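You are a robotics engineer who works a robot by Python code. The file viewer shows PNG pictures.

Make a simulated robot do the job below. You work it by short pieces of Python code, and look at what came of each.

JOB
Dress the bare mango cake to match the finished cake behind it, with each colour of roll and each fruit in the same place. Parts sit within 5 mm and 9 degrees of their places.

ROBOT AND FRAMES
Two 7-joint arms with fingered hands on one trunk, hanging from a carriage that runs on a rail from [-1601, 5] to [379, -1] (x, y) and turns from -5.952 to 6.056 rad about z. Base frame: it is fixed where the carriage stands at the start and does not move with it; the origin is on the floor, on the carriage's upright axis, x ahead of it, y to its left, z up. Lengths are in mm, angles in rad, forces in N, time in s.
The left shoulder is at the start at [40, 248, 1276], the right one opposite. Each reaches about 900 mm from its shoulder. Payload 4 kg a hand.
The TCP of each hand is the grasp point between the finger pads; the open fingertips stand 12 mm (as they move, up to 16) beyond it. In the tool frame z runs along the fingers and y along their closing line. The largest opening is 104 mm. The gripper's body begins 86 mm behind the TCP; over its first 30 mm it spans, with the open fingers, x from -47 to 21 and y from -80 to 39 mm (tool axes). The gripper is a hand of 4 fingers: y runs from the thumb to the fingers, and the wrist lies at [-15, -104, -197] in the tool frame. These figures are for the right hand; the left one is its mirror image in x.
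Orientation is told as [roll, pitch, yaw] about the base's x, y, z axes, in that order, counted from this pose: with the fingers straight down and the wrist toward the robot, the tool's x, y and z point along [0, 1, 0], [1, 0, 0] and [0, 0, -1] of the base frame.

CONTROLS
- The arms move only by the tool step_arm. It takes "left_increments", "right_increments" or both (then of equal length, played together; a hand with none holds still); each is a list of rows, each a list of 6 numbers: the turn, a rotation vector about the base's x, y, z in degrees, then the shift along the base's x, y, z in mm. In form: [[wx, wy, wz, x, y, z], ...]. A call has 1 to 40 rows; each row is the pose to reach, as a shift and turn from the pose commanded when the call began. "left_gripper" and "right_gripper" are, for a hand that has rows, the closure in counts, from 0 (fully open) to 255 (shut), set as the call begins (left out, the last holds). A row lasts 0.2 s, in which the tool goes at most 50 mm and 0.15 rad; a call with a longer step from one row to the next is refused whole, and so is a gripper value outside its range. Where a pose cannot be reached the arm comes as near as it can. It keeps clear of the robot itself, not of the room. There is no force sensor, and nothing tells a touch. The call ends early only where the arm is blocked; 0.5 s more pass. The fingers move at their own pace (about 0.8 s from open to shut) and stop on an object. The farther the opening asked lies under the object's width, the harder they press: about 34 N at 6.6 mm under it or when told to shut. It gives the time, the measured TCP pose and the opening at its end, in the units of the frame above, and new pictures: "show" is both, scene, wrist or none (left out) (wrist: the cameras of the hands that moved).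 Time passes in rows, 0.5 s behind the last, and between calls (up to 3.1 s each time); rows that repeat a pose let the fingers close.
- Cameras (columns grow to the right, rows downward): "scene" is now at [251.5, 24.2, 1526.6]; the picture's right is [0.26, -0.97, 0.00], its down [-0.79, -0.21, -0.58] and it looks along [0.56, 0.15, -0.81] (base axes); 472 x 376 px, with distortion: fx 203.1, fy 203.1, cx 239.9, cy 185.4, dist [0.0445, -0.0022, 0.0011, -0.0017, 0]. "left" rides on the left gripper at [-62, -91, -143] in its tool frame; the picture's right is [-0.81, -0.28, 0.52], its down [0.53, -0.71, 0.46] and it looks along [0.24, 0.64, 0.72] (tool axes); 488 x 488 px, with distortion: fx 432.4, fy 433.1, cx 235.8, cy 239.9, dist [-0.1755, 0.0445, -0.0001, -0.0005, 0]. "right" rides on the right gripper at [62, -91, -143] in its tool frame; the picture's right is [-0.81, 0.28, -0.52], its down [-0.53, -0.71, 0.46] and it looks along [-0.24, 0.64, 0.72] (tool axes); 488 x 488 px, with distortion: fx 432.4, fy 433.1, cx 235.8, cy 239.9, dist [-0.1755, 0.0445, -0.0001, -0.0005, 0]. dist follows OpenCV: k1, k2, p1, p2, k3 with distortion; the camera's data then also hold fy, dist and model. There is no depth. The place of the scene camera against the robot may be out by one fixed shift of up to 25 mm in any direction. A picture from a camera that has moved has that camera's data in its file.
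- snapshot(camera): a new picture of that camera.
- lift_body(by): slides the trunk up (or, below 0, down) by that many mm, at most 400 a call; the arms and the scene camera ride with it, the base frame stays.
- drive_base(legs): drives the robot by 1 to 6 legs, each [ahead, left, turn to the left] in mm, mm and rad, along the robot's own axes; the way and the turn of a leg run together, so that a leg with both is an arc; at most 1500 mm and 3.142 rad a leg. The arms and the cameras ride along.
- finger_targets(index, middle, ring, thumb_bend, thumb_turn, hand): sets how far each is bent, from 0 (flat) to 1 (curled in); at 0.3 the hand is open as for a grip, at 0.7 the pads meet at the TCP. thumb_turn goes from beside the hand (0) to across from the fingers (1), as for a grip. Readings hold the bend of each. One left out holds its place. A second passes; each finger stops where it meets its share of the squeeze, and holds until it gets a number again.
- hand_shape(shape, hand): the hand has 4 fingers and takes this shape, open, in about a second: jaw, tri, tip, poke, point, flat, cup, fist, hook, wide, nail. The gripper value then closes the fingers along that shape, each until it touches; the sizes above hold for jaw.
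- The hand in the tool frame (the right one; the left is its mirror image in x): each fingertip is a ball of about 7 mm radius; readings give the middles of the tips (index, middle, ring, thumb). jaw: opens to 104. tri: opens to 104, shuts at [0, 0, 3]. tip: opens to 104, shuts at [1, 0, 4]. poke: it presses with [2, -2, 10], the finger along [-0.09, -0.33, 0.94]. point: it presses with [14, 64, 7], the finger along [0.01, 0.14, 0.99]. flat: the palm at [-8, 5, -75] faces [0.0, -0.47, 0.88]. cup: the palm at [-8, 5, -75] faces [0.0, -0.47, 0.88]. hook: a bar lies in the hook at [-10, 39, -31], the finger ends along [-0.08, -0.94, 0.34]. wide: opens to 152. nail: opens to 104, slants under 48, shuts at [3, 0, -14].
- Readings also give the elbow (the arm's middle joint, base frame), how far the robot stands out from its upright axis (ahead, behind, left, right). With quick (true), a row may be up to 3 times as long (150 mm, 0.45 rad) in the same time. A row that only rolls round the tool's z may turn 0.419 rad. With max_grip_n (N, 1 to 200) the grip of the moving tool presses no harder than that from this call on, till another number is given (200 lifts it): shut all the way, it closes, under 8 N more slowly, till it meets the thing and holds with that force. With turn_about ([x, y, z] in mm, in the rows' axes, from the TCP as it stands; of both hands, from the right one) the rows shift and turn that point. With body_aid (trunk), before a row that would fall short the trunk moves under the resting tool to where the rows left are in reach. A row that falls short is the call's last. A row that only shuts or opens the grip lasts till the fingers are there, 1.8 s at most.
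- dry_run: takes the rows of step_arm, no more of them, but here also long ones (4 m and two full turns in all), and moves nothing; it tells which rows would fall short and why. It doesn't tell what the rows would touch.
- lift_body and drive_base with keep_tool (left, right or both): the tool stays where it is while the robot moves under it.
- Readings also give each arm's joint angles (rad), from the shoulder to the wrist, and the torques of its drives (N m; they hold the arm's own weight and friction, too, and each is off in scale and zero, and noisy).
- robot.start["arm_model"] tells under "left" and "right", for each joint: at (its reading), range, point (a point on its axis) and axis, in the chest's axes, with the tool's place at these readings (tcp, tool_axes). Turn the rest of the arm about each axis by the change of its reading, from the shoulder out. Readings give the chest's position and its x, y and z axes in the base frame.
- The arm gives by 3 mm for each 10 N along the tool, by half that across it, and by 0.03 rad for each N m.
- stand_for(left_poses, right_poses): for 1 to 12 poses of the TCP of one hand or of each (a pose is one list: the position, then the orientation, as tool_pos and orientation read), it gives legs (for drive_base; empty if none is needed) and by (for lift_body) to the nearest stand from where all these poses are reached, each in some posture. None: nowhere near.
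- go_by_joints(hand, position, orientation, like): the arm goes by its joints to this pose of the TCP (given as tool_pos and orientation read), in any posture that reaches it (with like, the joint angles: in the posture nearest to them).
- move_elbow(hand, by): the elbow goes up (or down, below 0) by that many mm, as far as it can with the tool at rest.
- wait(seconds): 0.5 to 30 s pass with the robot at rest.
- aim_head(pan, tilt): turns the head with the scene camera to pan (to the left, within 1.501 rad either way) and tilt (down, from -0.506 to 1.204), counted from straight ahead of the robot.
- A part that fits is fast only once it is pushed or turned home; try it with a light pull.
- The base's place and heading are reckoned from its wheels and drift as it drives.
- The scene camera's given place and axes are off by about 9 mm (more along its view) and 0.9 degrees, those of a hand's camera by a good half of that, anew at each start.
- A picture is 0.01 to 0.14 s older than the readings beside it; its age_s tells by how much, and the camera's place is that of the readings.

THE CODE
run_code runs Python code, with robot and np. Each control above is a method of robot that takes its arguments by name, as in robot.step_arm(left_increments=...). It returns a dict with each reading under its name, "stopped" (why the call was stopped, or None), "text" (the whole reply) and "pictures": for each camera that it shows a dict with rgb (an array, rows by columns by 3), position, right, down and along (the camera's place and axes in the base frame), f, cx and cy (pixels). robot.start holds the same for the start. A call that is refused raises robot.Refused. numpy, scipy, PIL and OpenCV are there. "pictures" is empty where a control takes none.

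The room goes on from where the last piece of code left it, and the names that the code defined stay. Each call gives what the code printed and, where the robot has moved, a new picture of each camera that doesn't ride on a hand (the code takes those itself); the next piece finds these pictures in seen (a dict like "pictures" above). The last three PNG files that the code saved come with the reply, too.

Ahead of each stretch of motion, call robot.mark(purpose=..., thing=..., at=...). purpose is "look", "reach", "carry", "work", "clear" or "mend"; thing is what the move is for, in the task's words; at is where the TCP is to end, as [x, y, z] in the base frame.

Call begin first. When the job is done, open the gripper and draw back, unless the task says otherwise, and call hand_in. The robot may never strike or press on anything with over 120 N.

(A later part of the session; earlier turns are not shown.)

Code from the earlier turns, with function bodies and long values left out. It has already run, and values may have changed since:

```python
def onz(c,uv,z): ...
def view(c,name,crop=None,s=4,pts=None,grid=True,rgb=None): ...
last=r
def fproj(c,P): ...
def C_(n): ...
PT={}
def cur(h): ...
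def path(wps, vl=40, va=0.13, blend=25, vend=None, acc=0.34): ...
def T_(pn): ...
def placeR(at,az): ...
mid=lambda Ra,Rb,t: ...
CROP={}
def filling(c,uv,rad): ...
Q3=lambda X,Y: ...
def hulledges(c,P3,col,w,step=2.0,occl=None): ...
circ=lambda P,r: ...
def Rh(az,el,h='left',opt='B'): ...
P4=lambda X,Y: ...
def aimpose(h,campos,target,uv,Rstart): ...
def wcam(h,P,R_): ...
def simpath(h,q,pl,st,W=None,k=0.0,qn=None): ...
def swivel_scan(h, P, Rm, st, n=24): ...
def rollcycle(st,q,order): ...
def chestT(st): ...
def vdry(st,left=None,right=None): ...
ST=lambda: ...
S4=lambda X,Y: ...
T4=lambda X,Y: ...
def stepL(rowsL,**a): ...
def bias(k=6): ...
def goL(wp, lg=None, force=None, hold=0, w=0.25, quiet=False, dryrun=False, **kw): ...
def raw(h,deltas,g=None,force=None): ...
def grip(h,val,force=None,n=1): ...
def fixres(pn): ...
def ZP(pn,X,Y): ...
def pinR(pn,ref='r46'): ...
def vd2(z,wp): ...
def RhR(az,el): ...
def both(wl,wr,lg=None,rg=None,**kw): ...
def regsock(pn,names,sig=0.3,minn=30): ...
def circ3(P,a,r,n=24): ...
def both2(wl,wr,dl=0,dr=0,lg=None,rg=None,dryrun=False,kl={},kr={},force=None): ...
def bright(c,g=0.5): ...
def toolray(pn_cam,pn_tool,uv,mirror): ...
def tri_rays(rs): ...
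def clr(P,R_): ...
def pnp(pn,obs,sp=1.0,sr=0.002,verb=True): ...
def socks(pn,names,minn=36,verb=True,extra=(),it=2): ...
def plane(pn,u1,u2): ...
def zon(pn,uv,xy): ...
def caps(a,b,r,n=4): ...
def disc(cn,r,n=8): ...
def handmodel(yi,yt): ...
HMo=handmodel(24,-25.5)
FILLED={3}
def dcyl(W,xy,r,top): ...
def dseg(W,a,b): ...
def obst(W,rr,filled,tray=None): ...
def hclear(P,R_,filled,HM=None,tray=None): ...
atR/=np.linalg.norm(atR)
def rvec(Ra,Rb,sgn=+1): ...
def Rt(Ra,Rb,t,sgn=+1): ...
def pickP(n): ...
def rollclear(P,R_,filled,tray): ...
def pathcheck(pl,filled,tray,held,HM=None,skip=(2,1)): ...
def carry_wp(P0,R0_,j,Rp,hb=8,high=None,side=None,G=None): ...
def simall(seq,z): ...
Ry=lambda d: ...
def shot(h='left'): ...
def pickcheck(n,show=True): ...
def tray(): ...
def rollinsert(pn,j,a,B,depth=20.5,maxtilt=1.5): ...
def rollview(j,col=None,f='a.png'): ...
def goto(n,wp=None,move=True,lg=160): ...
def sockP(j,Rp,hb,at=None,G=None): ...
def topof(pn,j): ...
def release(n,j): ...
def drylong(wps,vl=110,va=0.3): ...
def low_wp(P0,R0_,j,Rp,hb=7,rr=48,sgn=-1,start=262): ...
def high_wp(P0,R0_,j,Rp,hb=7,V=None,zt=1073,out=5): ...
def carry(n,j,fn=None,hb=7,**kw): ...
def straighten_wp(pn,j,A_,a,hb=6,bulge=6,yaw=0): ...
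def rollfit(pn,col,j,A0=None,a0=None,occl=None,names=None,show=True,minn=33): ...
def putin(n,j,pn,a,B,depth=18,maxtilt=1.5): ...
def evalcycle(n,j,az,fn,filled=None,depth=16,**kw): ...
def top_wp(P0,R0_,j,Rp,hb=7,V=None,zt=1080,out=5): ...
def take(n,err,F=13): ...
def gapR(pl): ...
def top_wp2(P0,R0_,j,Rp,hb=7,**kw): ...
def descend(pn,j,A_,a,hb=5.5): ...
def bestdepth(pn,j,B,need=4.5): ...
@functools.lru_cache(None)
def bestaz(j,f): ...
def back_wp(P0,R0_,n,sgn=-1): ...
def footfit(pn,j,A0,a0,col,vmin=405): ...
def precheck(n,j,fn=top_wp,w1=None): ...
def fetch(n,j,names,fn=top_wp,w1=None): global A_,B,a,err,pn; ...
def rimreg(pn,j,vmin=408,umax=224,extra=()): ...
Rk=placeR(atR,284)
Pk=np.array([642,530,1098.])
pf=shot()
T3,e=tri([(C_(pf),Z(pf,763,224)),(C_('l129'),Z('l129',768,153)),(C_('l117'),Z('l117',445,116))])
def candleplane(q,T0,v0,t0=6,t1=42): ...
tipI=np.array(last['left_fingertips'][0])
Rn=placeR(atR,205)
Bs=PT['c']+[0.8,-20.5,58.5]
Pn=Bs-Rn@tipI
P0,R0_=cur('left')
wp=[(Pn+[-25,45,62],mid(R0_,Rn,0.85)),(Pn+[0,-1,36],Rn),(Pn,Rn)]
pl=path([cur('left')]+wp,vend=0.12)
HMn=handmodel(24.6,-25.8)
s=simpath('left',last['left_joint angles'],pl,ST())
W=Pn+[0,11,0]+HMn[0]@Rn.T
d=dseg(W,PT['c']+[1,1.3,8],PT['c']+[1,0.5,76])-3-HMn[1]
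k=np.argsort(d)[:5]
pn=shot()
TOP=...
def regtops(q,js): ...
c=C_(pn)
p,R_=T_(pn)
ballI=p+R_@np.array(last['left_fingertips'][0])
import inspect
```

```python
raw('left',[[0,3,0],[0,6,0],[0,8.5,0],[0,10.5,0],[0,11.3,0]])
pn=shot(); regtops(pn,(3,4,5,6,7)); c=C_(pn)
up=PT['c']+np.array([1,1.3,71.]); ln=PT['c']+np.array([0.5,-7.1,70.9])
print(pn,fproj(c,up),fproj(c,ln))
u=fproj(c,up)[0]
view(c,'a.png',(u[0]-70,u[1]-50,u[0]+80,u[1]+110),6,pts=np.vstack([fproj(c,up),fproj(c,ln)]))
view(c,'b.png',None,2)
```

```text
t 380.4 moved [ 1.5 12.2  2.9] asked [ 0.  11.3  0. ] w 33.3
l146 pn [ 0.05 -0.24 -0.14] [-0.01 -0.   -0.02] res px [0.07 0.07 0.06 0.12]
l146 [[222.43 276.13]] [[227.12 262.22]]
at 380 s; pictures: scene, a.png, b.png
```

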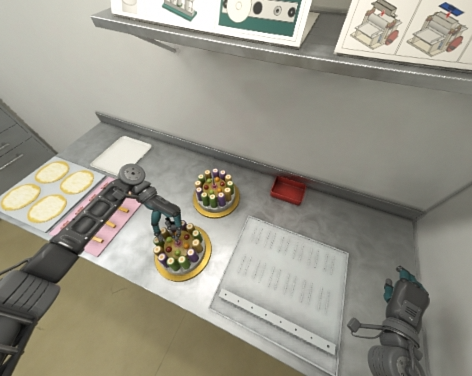

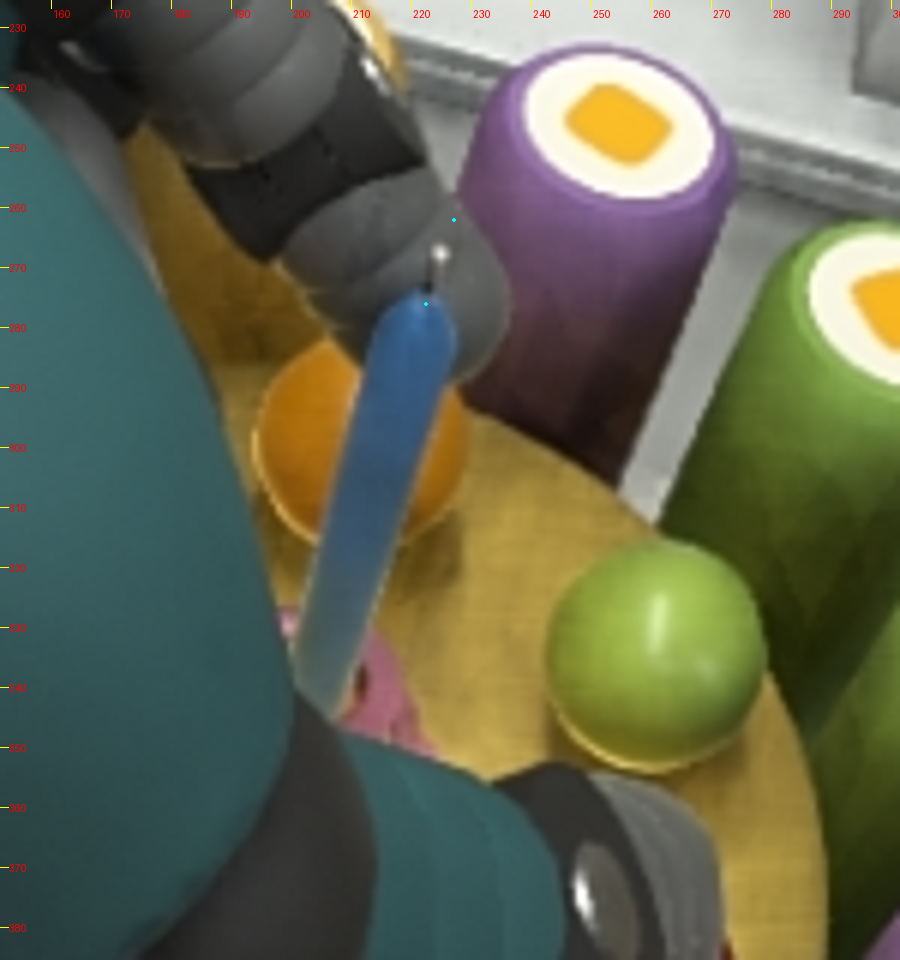

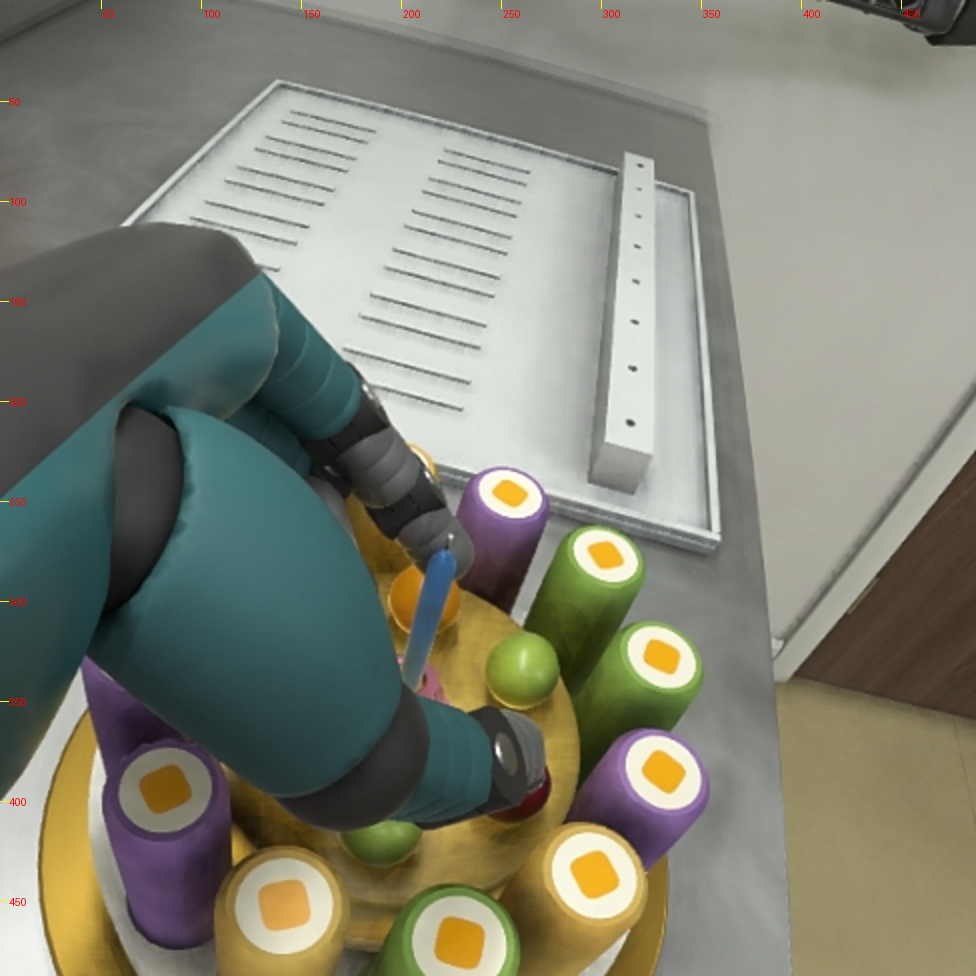

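```python
c=C_(pn)
t=onz(c,(224.8,267.7),PT['c'][2]+71); print('tip',t-PT['c'])
c0=C_('l145'); print('before',onz(c0,(222,281),PT['c'][2]+71)-PT['c'])
P,R=cur('left'); print([k for k in last.keys()])
print(last['text'][:1500])
view(c0,'b.png',(170,250,310,400),6)
```

```text
tip [[ 0.9 -3.6 71. ]]
before [[ 0.63 -7.16 71.  ]]
['stopped', 'text', 't', 'left_tool_pos', 'left_orientation', 'left_width', 'left_shape', 'left_bend', 'left_fingertips', 'left_joint angles', 'left_joint torques', 'left_elbow', 'right_tool_pos', 'right_orientation', 'right_width', 'right_shape', 'right_bend', 'right_fingertips', 'right_joint angles', 'right_joint torques', 'right_elbow', "left joints allow a turn about the tool's z of", 'trunk travel left (down, up)', 'robot x, y, heading', 'stands out', 'chest position', 'chest axes', 'head pan, tilt', 'pictures']
t: 380.4
left_tool_pos: [742.6, 371.7, 1005.6]
left_orientation: [-0.782, 0.012, -1.124]
left_width: 33.3
left_shape: tip
left_bend: [0.56, 0.93, 0.95, 0.57, 1.0]
left_fingertips: [[0.4, 24.4, 5.1], [9.4, -3.7, -47.8], [25.2, -7.0, -55.3], [-0.5, -24.7, 2.8]]
left_joint angles: [0.473, 0.78, -0.433, 1.251, 1.778, -1.841, -0.803]
left_joint torques: [19.78, 11.62, 3.45, 5.16, 0.51, -0.48, -0.03]
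left_elbow: [485.0, 480.9, 1176.0]
right_tool_pos: [892.1, -287.7, 1014.3]
right_orientation: [0.002, -0.852, -0.231]
right_width: 28.1
right_shape: tip
right_bend: [0.57, 0.93, 0.95, 0.6, 1.0]
right_fingertips: [[1.4, 22.9, 4.1], [-8.4, -3.9, -48.1], [-25.2, -7.2, -55.5], [-0.1, -23.2, 2.9]]
right_joint angles: [-0.463, 0.4, -0.089, 2.098, -1.124, -0.625, 1.459]
right_joint torques: [2.58, 3.28, 2.86, 8.05, -0.47, 0.1, 0.01]
right_elbow: [349.7, -379.1, 1090.5]
left joints allow a turn about the tool's z of: [0.524, -3.665]
trunk travel left (down, up): [-498.0, 265.0]
robot x, y, heading: [365.4, 0.3, 0.119]
stands out: [574.0, 134.0, 547.0, 442.0]
chest position: [369.5, -0.3, 1375.3]
chest axes: [[0.9925, 0.1224, 0.0001], [-0.1224, 0.9925, 0.0], [-0.0001, 0.0, 1.0]]
head pan, tilt: [0.258, 0.949]
at 380 s; pictures: b.png
```

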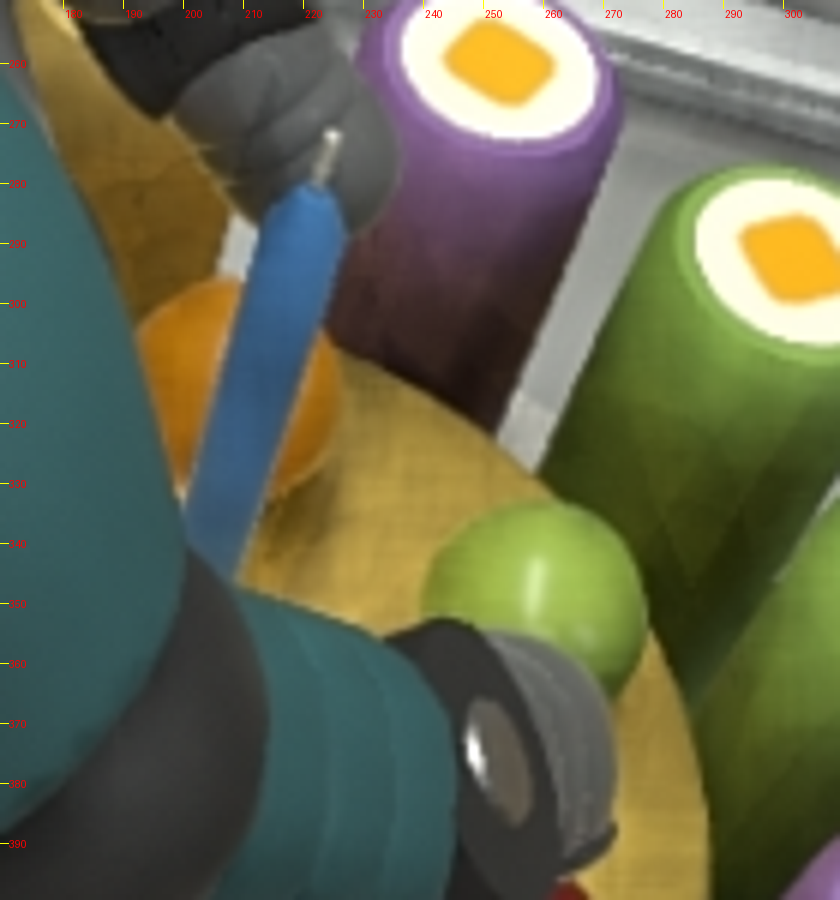

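```python
print('wax tip',onz(c,(222.3,274.5),PT['c'][2]+71)-PT['c'])
P,R=cur('left')
wp=[(P+np.array([-0.5,-5,2]),R),(P+np.array([-3,-7,22]),R),(P+np.array([-12,0,55]),R),(np.array([690,440,1090.]),placeR(atR,240)),(np.array(Pk,float),Rk)]
print(Pk, goL(wp,dryrun=True))
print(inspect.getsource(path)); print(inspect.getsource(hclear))
for p,r in wp: print(hclear(p,r,FILLED,HM))
```

```text
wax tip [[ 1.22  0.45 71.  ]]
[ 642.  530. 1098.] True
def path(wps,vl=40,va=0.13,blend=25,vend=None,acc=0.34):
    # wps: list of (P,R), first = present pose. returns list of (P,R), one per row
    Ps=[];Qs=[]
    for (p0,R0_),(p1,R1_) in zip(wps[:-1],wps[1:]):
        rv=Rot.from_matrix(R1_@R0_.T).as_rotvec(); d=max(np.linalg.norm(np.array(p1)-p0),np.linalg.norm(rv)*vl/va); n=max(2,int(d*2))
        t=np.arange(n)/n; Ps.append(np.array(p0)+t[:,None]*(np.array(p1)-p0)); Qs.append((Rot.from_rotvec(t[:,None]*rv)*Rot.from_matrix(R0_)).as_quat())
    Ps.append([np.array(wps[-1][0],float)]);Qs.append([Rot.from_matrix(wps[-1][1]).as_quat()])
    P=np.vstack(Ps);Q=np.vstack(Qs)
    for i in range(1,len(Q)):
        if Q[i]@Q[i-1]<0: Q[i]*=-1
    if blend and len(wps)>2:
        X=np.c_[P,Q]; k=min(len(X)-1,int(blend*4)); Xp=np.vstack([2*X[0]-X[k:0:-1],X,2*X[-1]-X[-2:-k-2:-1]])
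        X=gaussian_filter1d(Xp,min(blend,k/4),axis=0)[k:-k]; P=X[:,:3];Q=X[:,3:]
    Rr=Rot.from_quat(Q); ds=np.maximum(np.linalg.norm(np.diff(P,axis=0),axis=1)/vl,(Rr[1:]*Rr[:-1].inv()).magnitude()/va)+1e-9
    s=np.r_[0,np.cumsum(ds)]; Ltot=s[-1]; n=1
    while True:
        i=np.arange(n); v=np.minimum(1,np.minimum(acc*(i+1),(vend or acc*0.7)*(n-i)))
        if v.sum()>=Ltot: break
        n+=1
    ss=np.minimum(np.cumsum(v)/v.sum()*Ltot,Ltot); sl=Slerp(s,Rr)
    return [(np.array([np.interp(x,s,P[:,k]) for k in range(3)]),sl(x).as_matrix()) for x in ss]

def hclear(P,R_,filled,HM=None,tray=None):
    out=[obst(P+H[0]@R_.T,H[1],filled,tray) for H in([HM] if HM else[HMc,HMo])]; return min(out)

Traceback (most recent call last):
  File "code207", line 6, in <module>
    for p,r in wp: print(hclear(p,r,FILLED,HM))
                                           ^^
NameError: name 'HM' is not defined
at 380 s; pictures: scene
```

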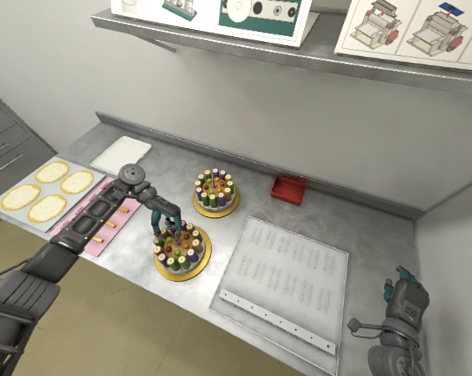

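```python
P,R=cur('left')
wp=[(P+np.array([1,-5,2]),R),(P+np.array([4,-5,22]),R),(P+np.array([4,0,58]),R),(np.array([700,445,1095.]),placeR(atR,240)),(np.array(Pk,float),Rk)]
pl=path([(P,R)]+wp,vl=35,blend=6,acc=0.15)
ca=PT['c']+np.array([1,1,0.]); 
tips=np.array(last['left_fingertips'])
for p,r in pl:
    X=p+HMo[0]@r.T; d=np.hypot(np.linalg.norm(X[:,:2]-ca[:2],axis=1),np.maximum(0,X[:,2]-(ca[2]+77)))-HMo[1]-3
    T=p+tips@r.T; dt=np.hypot(np.linalg.norm(T[:,:2]-ca[:2],axis=1),np.maximum(0,T[:,2]-(ca[2]+77)))-10
    print(np.round(p-P,1),round(d.min(),1),np.round(dt,1),hclear(p,r,FILLED))
print(goL(wp,dryrun=True,vl=35,blend=6,acc=0.15))
```

```text
[ 1.  -3.9  2.9] 2.3 [ 2.8 35.8 50.4 27. ] (np.float64(-6.756887467472254), 'candle')
[ 2.6 -5.  12.6] 3.7 [ 4.1 40.5 53.2 25.3] (np.float64(-7.213426878873923), 'candle')
[ 4.  -4.2 27.5] 7.3 [ 6.9 50.7 60.9 27.5] (np.float64(2.9518573618518946), 'candle')
[ 4.  -1.5 47.3] 22.7 [21.6 66.8 74.  39.8] (np.float64(22.402851234473623), 'candle')
[-0.6  7.2 61.1] 34.6 [33.3 80.9 86.8 56.2] (np.float64(36.702156606427216), 'candle')
[-9.1 20.7 66.8] 42.4 [41.1 92.4 98.4 71.5] (np.float64(46.841227692698936), 'candle')
[-18.6  35.5  73.2] 55.4 [ 54.  108.2 114.5  88.9] (np.float64(61.32089680480283), 'candle')
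[-28.1  50.4  79.6] 71.0 [ 69.7 125.9 132.9 106.2] (np.float64(77.7786851730185), 'candle')
[-37.5  65.3  86. ] 88.2 [ 86.9 144.7 152.5 123.5] (np.float64(95.46835318784632), 'candle')
[-47.   79.7  89.6] 104.2 [103.  162.2 171.  138.7] (np.float64(111.90077052960778), 'candle')
[-56.3  93.4  90.1] 118.9 [117.8 177.9 187.8 151.9] (np.float64(115.81476033508288), 's3')
[-65.2 106.4  90.6] 133.8 [132.7 193.2 204.1 164.4] (np.float64(121.18287591351574), 's3')
[-73.1 117.9  91. ] 147.6 [146.6 207.  218.6 175.5] (np.float64(127.76772695832832), 's3')
[-79.9 128.   91.3] 160.0 [159.1 219.2 231.4 185.1] (np.float64(134.78198544406774), 's3')
[-85.8 136.7  91.6] 171.0 [170.1 229.6 242.2 193.4] (np.float64(141.61779223943154), 's3')
[-90.8 143.9  91.9] 180.2 [179.4 238.2 251.1 200.2] (np.float64(147.83008338474968), 's3')
[-94.7 149.6  92.1] 187.7 [186.9 245.1 258.2 205.7] (np.float64(153.10339180470956), 's3')
[-97.6 154.   92.2] 193.4 [192.6 250.2 263.5 209.8] (np.float64(157.22026099410772), 's3')
[-99.6 156.9  92.3] 197.2 [196.4 253.7 267.  212.5] (np.float64(160.03677843618658), 's3')
[-100.6  158.3   92.4] 199.1 [198.3 255.4 268.7 213.9] (np.float64(161.46563130324387), 's3')
True
at 380 s; pictures: scene
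```

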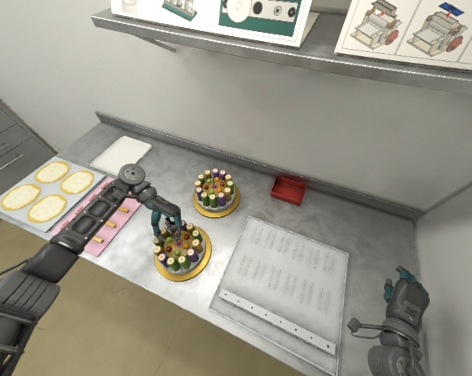

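```python
robot.mark(purpose='clear',thing='candle',at=[float(v) for v in Pk])
wp=[(P+np.array([1,-7,1]),R),(P+np.array([4,-7,22]),R),(P+np.array([4,-2,58]),R),(np.array([700,445,1095.]),placeR(atR,240)),(np.array(Pk,float),Rk)]
goL(wp,w=1.0,vl=35,blend=5,acc=0.15)
pe=shot(); regtops(pe,range(12)); c=C_(pe); c1=C_(pf)
u=fproj(c,up)[0]
view(c,'a.png',(u[0]-50,u[1]-30,u[0]+50,u[1]+110),7,pts=np.vstack([fproj(c,up),fproj(c,ln)]))
view(c,'b.png',None,2)
print(pe,fproj(c,up),fproj(c,ln))
```

```text
t 384.8 rows 20 err [-1.9 -0.8 -1.4] [-0.23  0.06  0.09] w 33.3 elbow [198.1, 470.4, 1216.9] q [-0.845, 0.754, 0.918, 1.904, 1.894, -1.124, -0.089]
l147 pn [ 1.02 -0.13 -0.46] [ 0.04 -0.03  0.  ] res px [0.1  0.07 0.06 0.06 0.14 0.07 0.01 0.17 0.09 0.03 0.02 0.11]
l147 [[416.57 283.62]] [[425.48 285.21]]
at 385 s; pictures: scene, a.png, b.png
```

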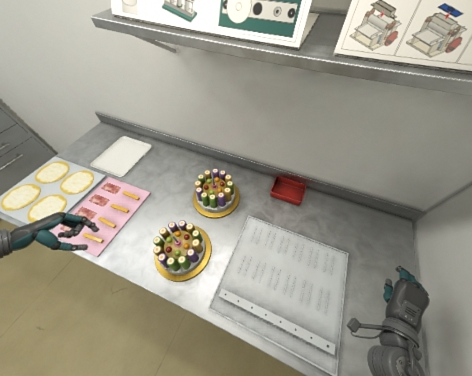

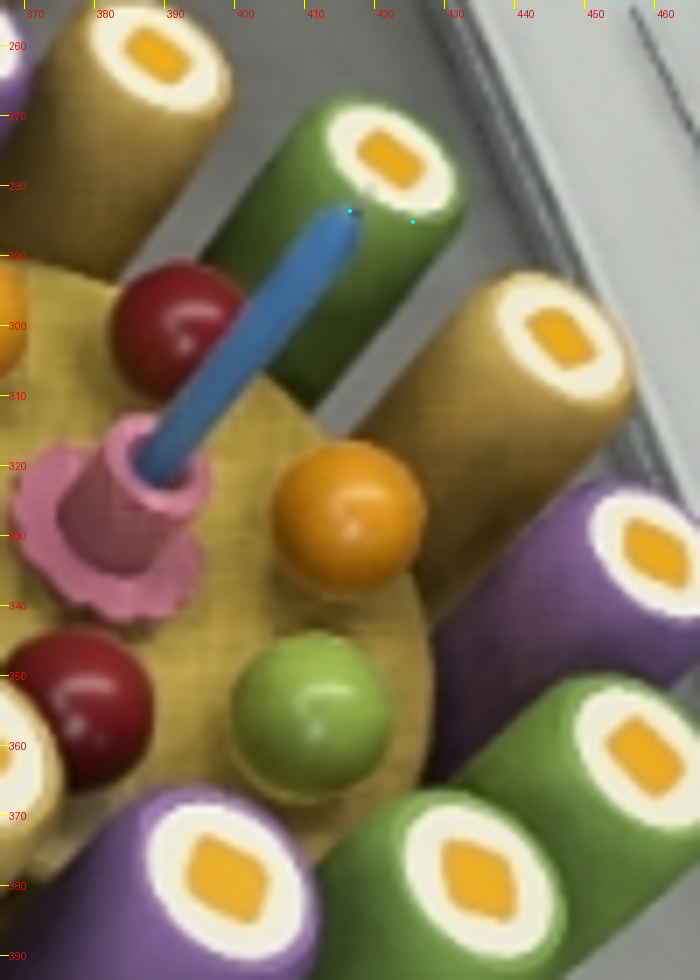

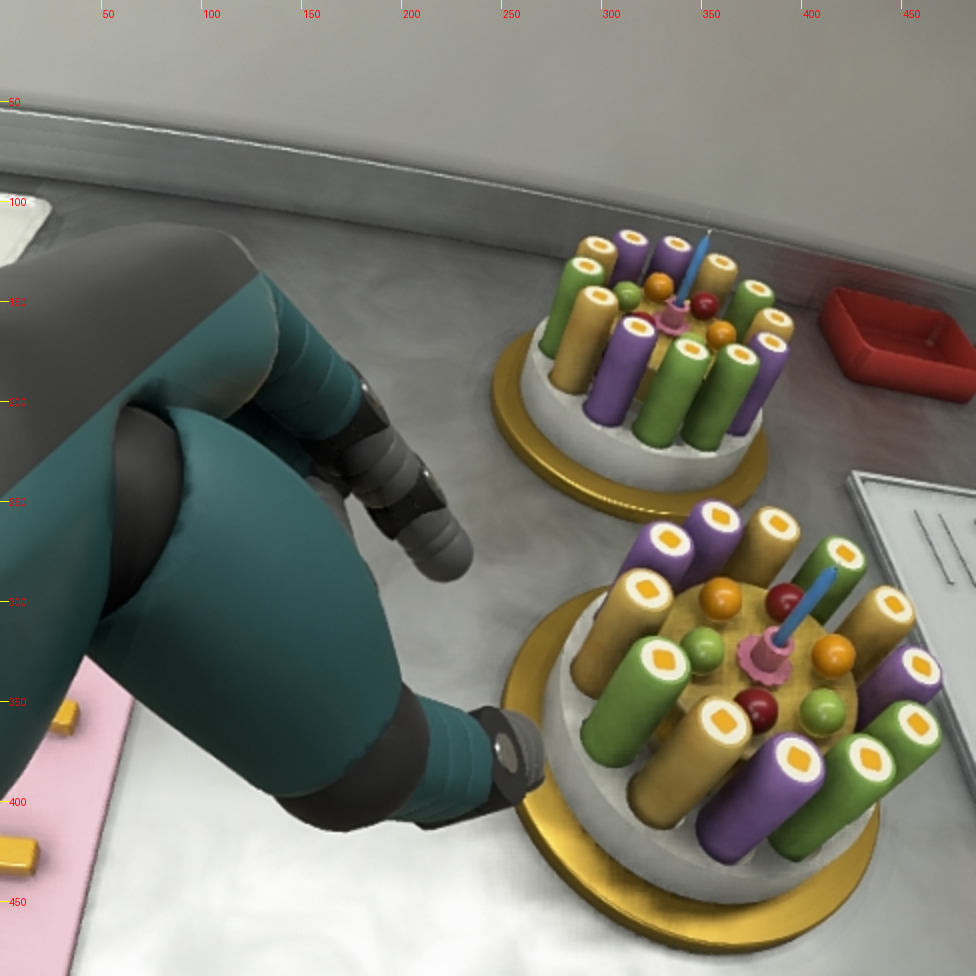

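```python
c=C_(pe)
print('tip',onz(c,(416.5,283.3),PT['c'][2]+71)-PT['c'])
for q in (pe,'l146'):
    r=candleplane(q,up,np.array([0,0,1.])); print(q,r, None if r is None else np.degrees(np.arcsin(r[0][2])))
Ns=[candleplane(q,up,np.array([0,0,1.])) for q in (pe,'l146')]
if all(n is not None for n in Ns):
    v=np.cross(Ns[0][0],Ns[1][0]); v/=np.linalg.norm(v)*np.sign(v[2]); print('axis',np.round(v,3),np.degrees(np.arccos(v[2])))
s=robot.snapshot(camera='scene')['pictures']['scene']
view(s,'a.png',(130,150,270,295),6)
print(cur('left')[0],cur('right')[0])
```

```text
tip [[ 1.34  1.25 71.  ]]
l147 (array([-0.69, -0.72,  0.01]), np.int64(29), np.float64(0.10053933571697152)) 0.4215505390088131
l146 (array([-1.  ,  0.02,  0.01]), np.int64(15), np.float64(0.07874963228987475)) 0.37852790445700324
axis [0.01 0.   1.  ] 0.4404422204492435
[ 640.1  529.2 1096.6] [ 892.  -288.  1014.3]
at 385 s; pictures: a.png
```

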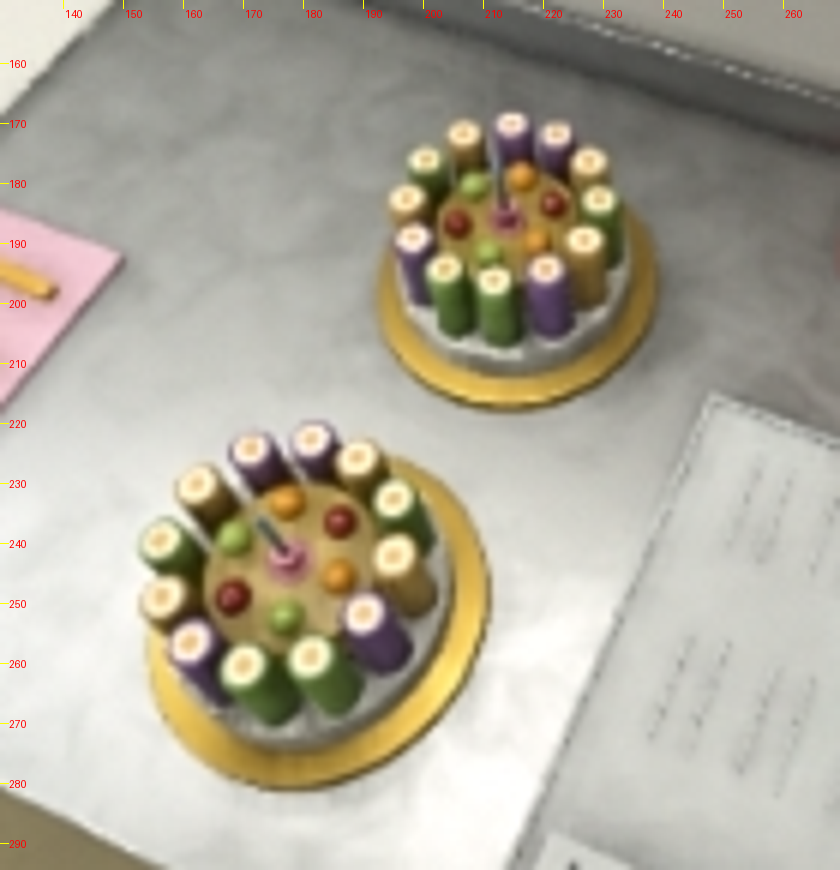

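Request:
hand_in()

```text
Handed in.
```

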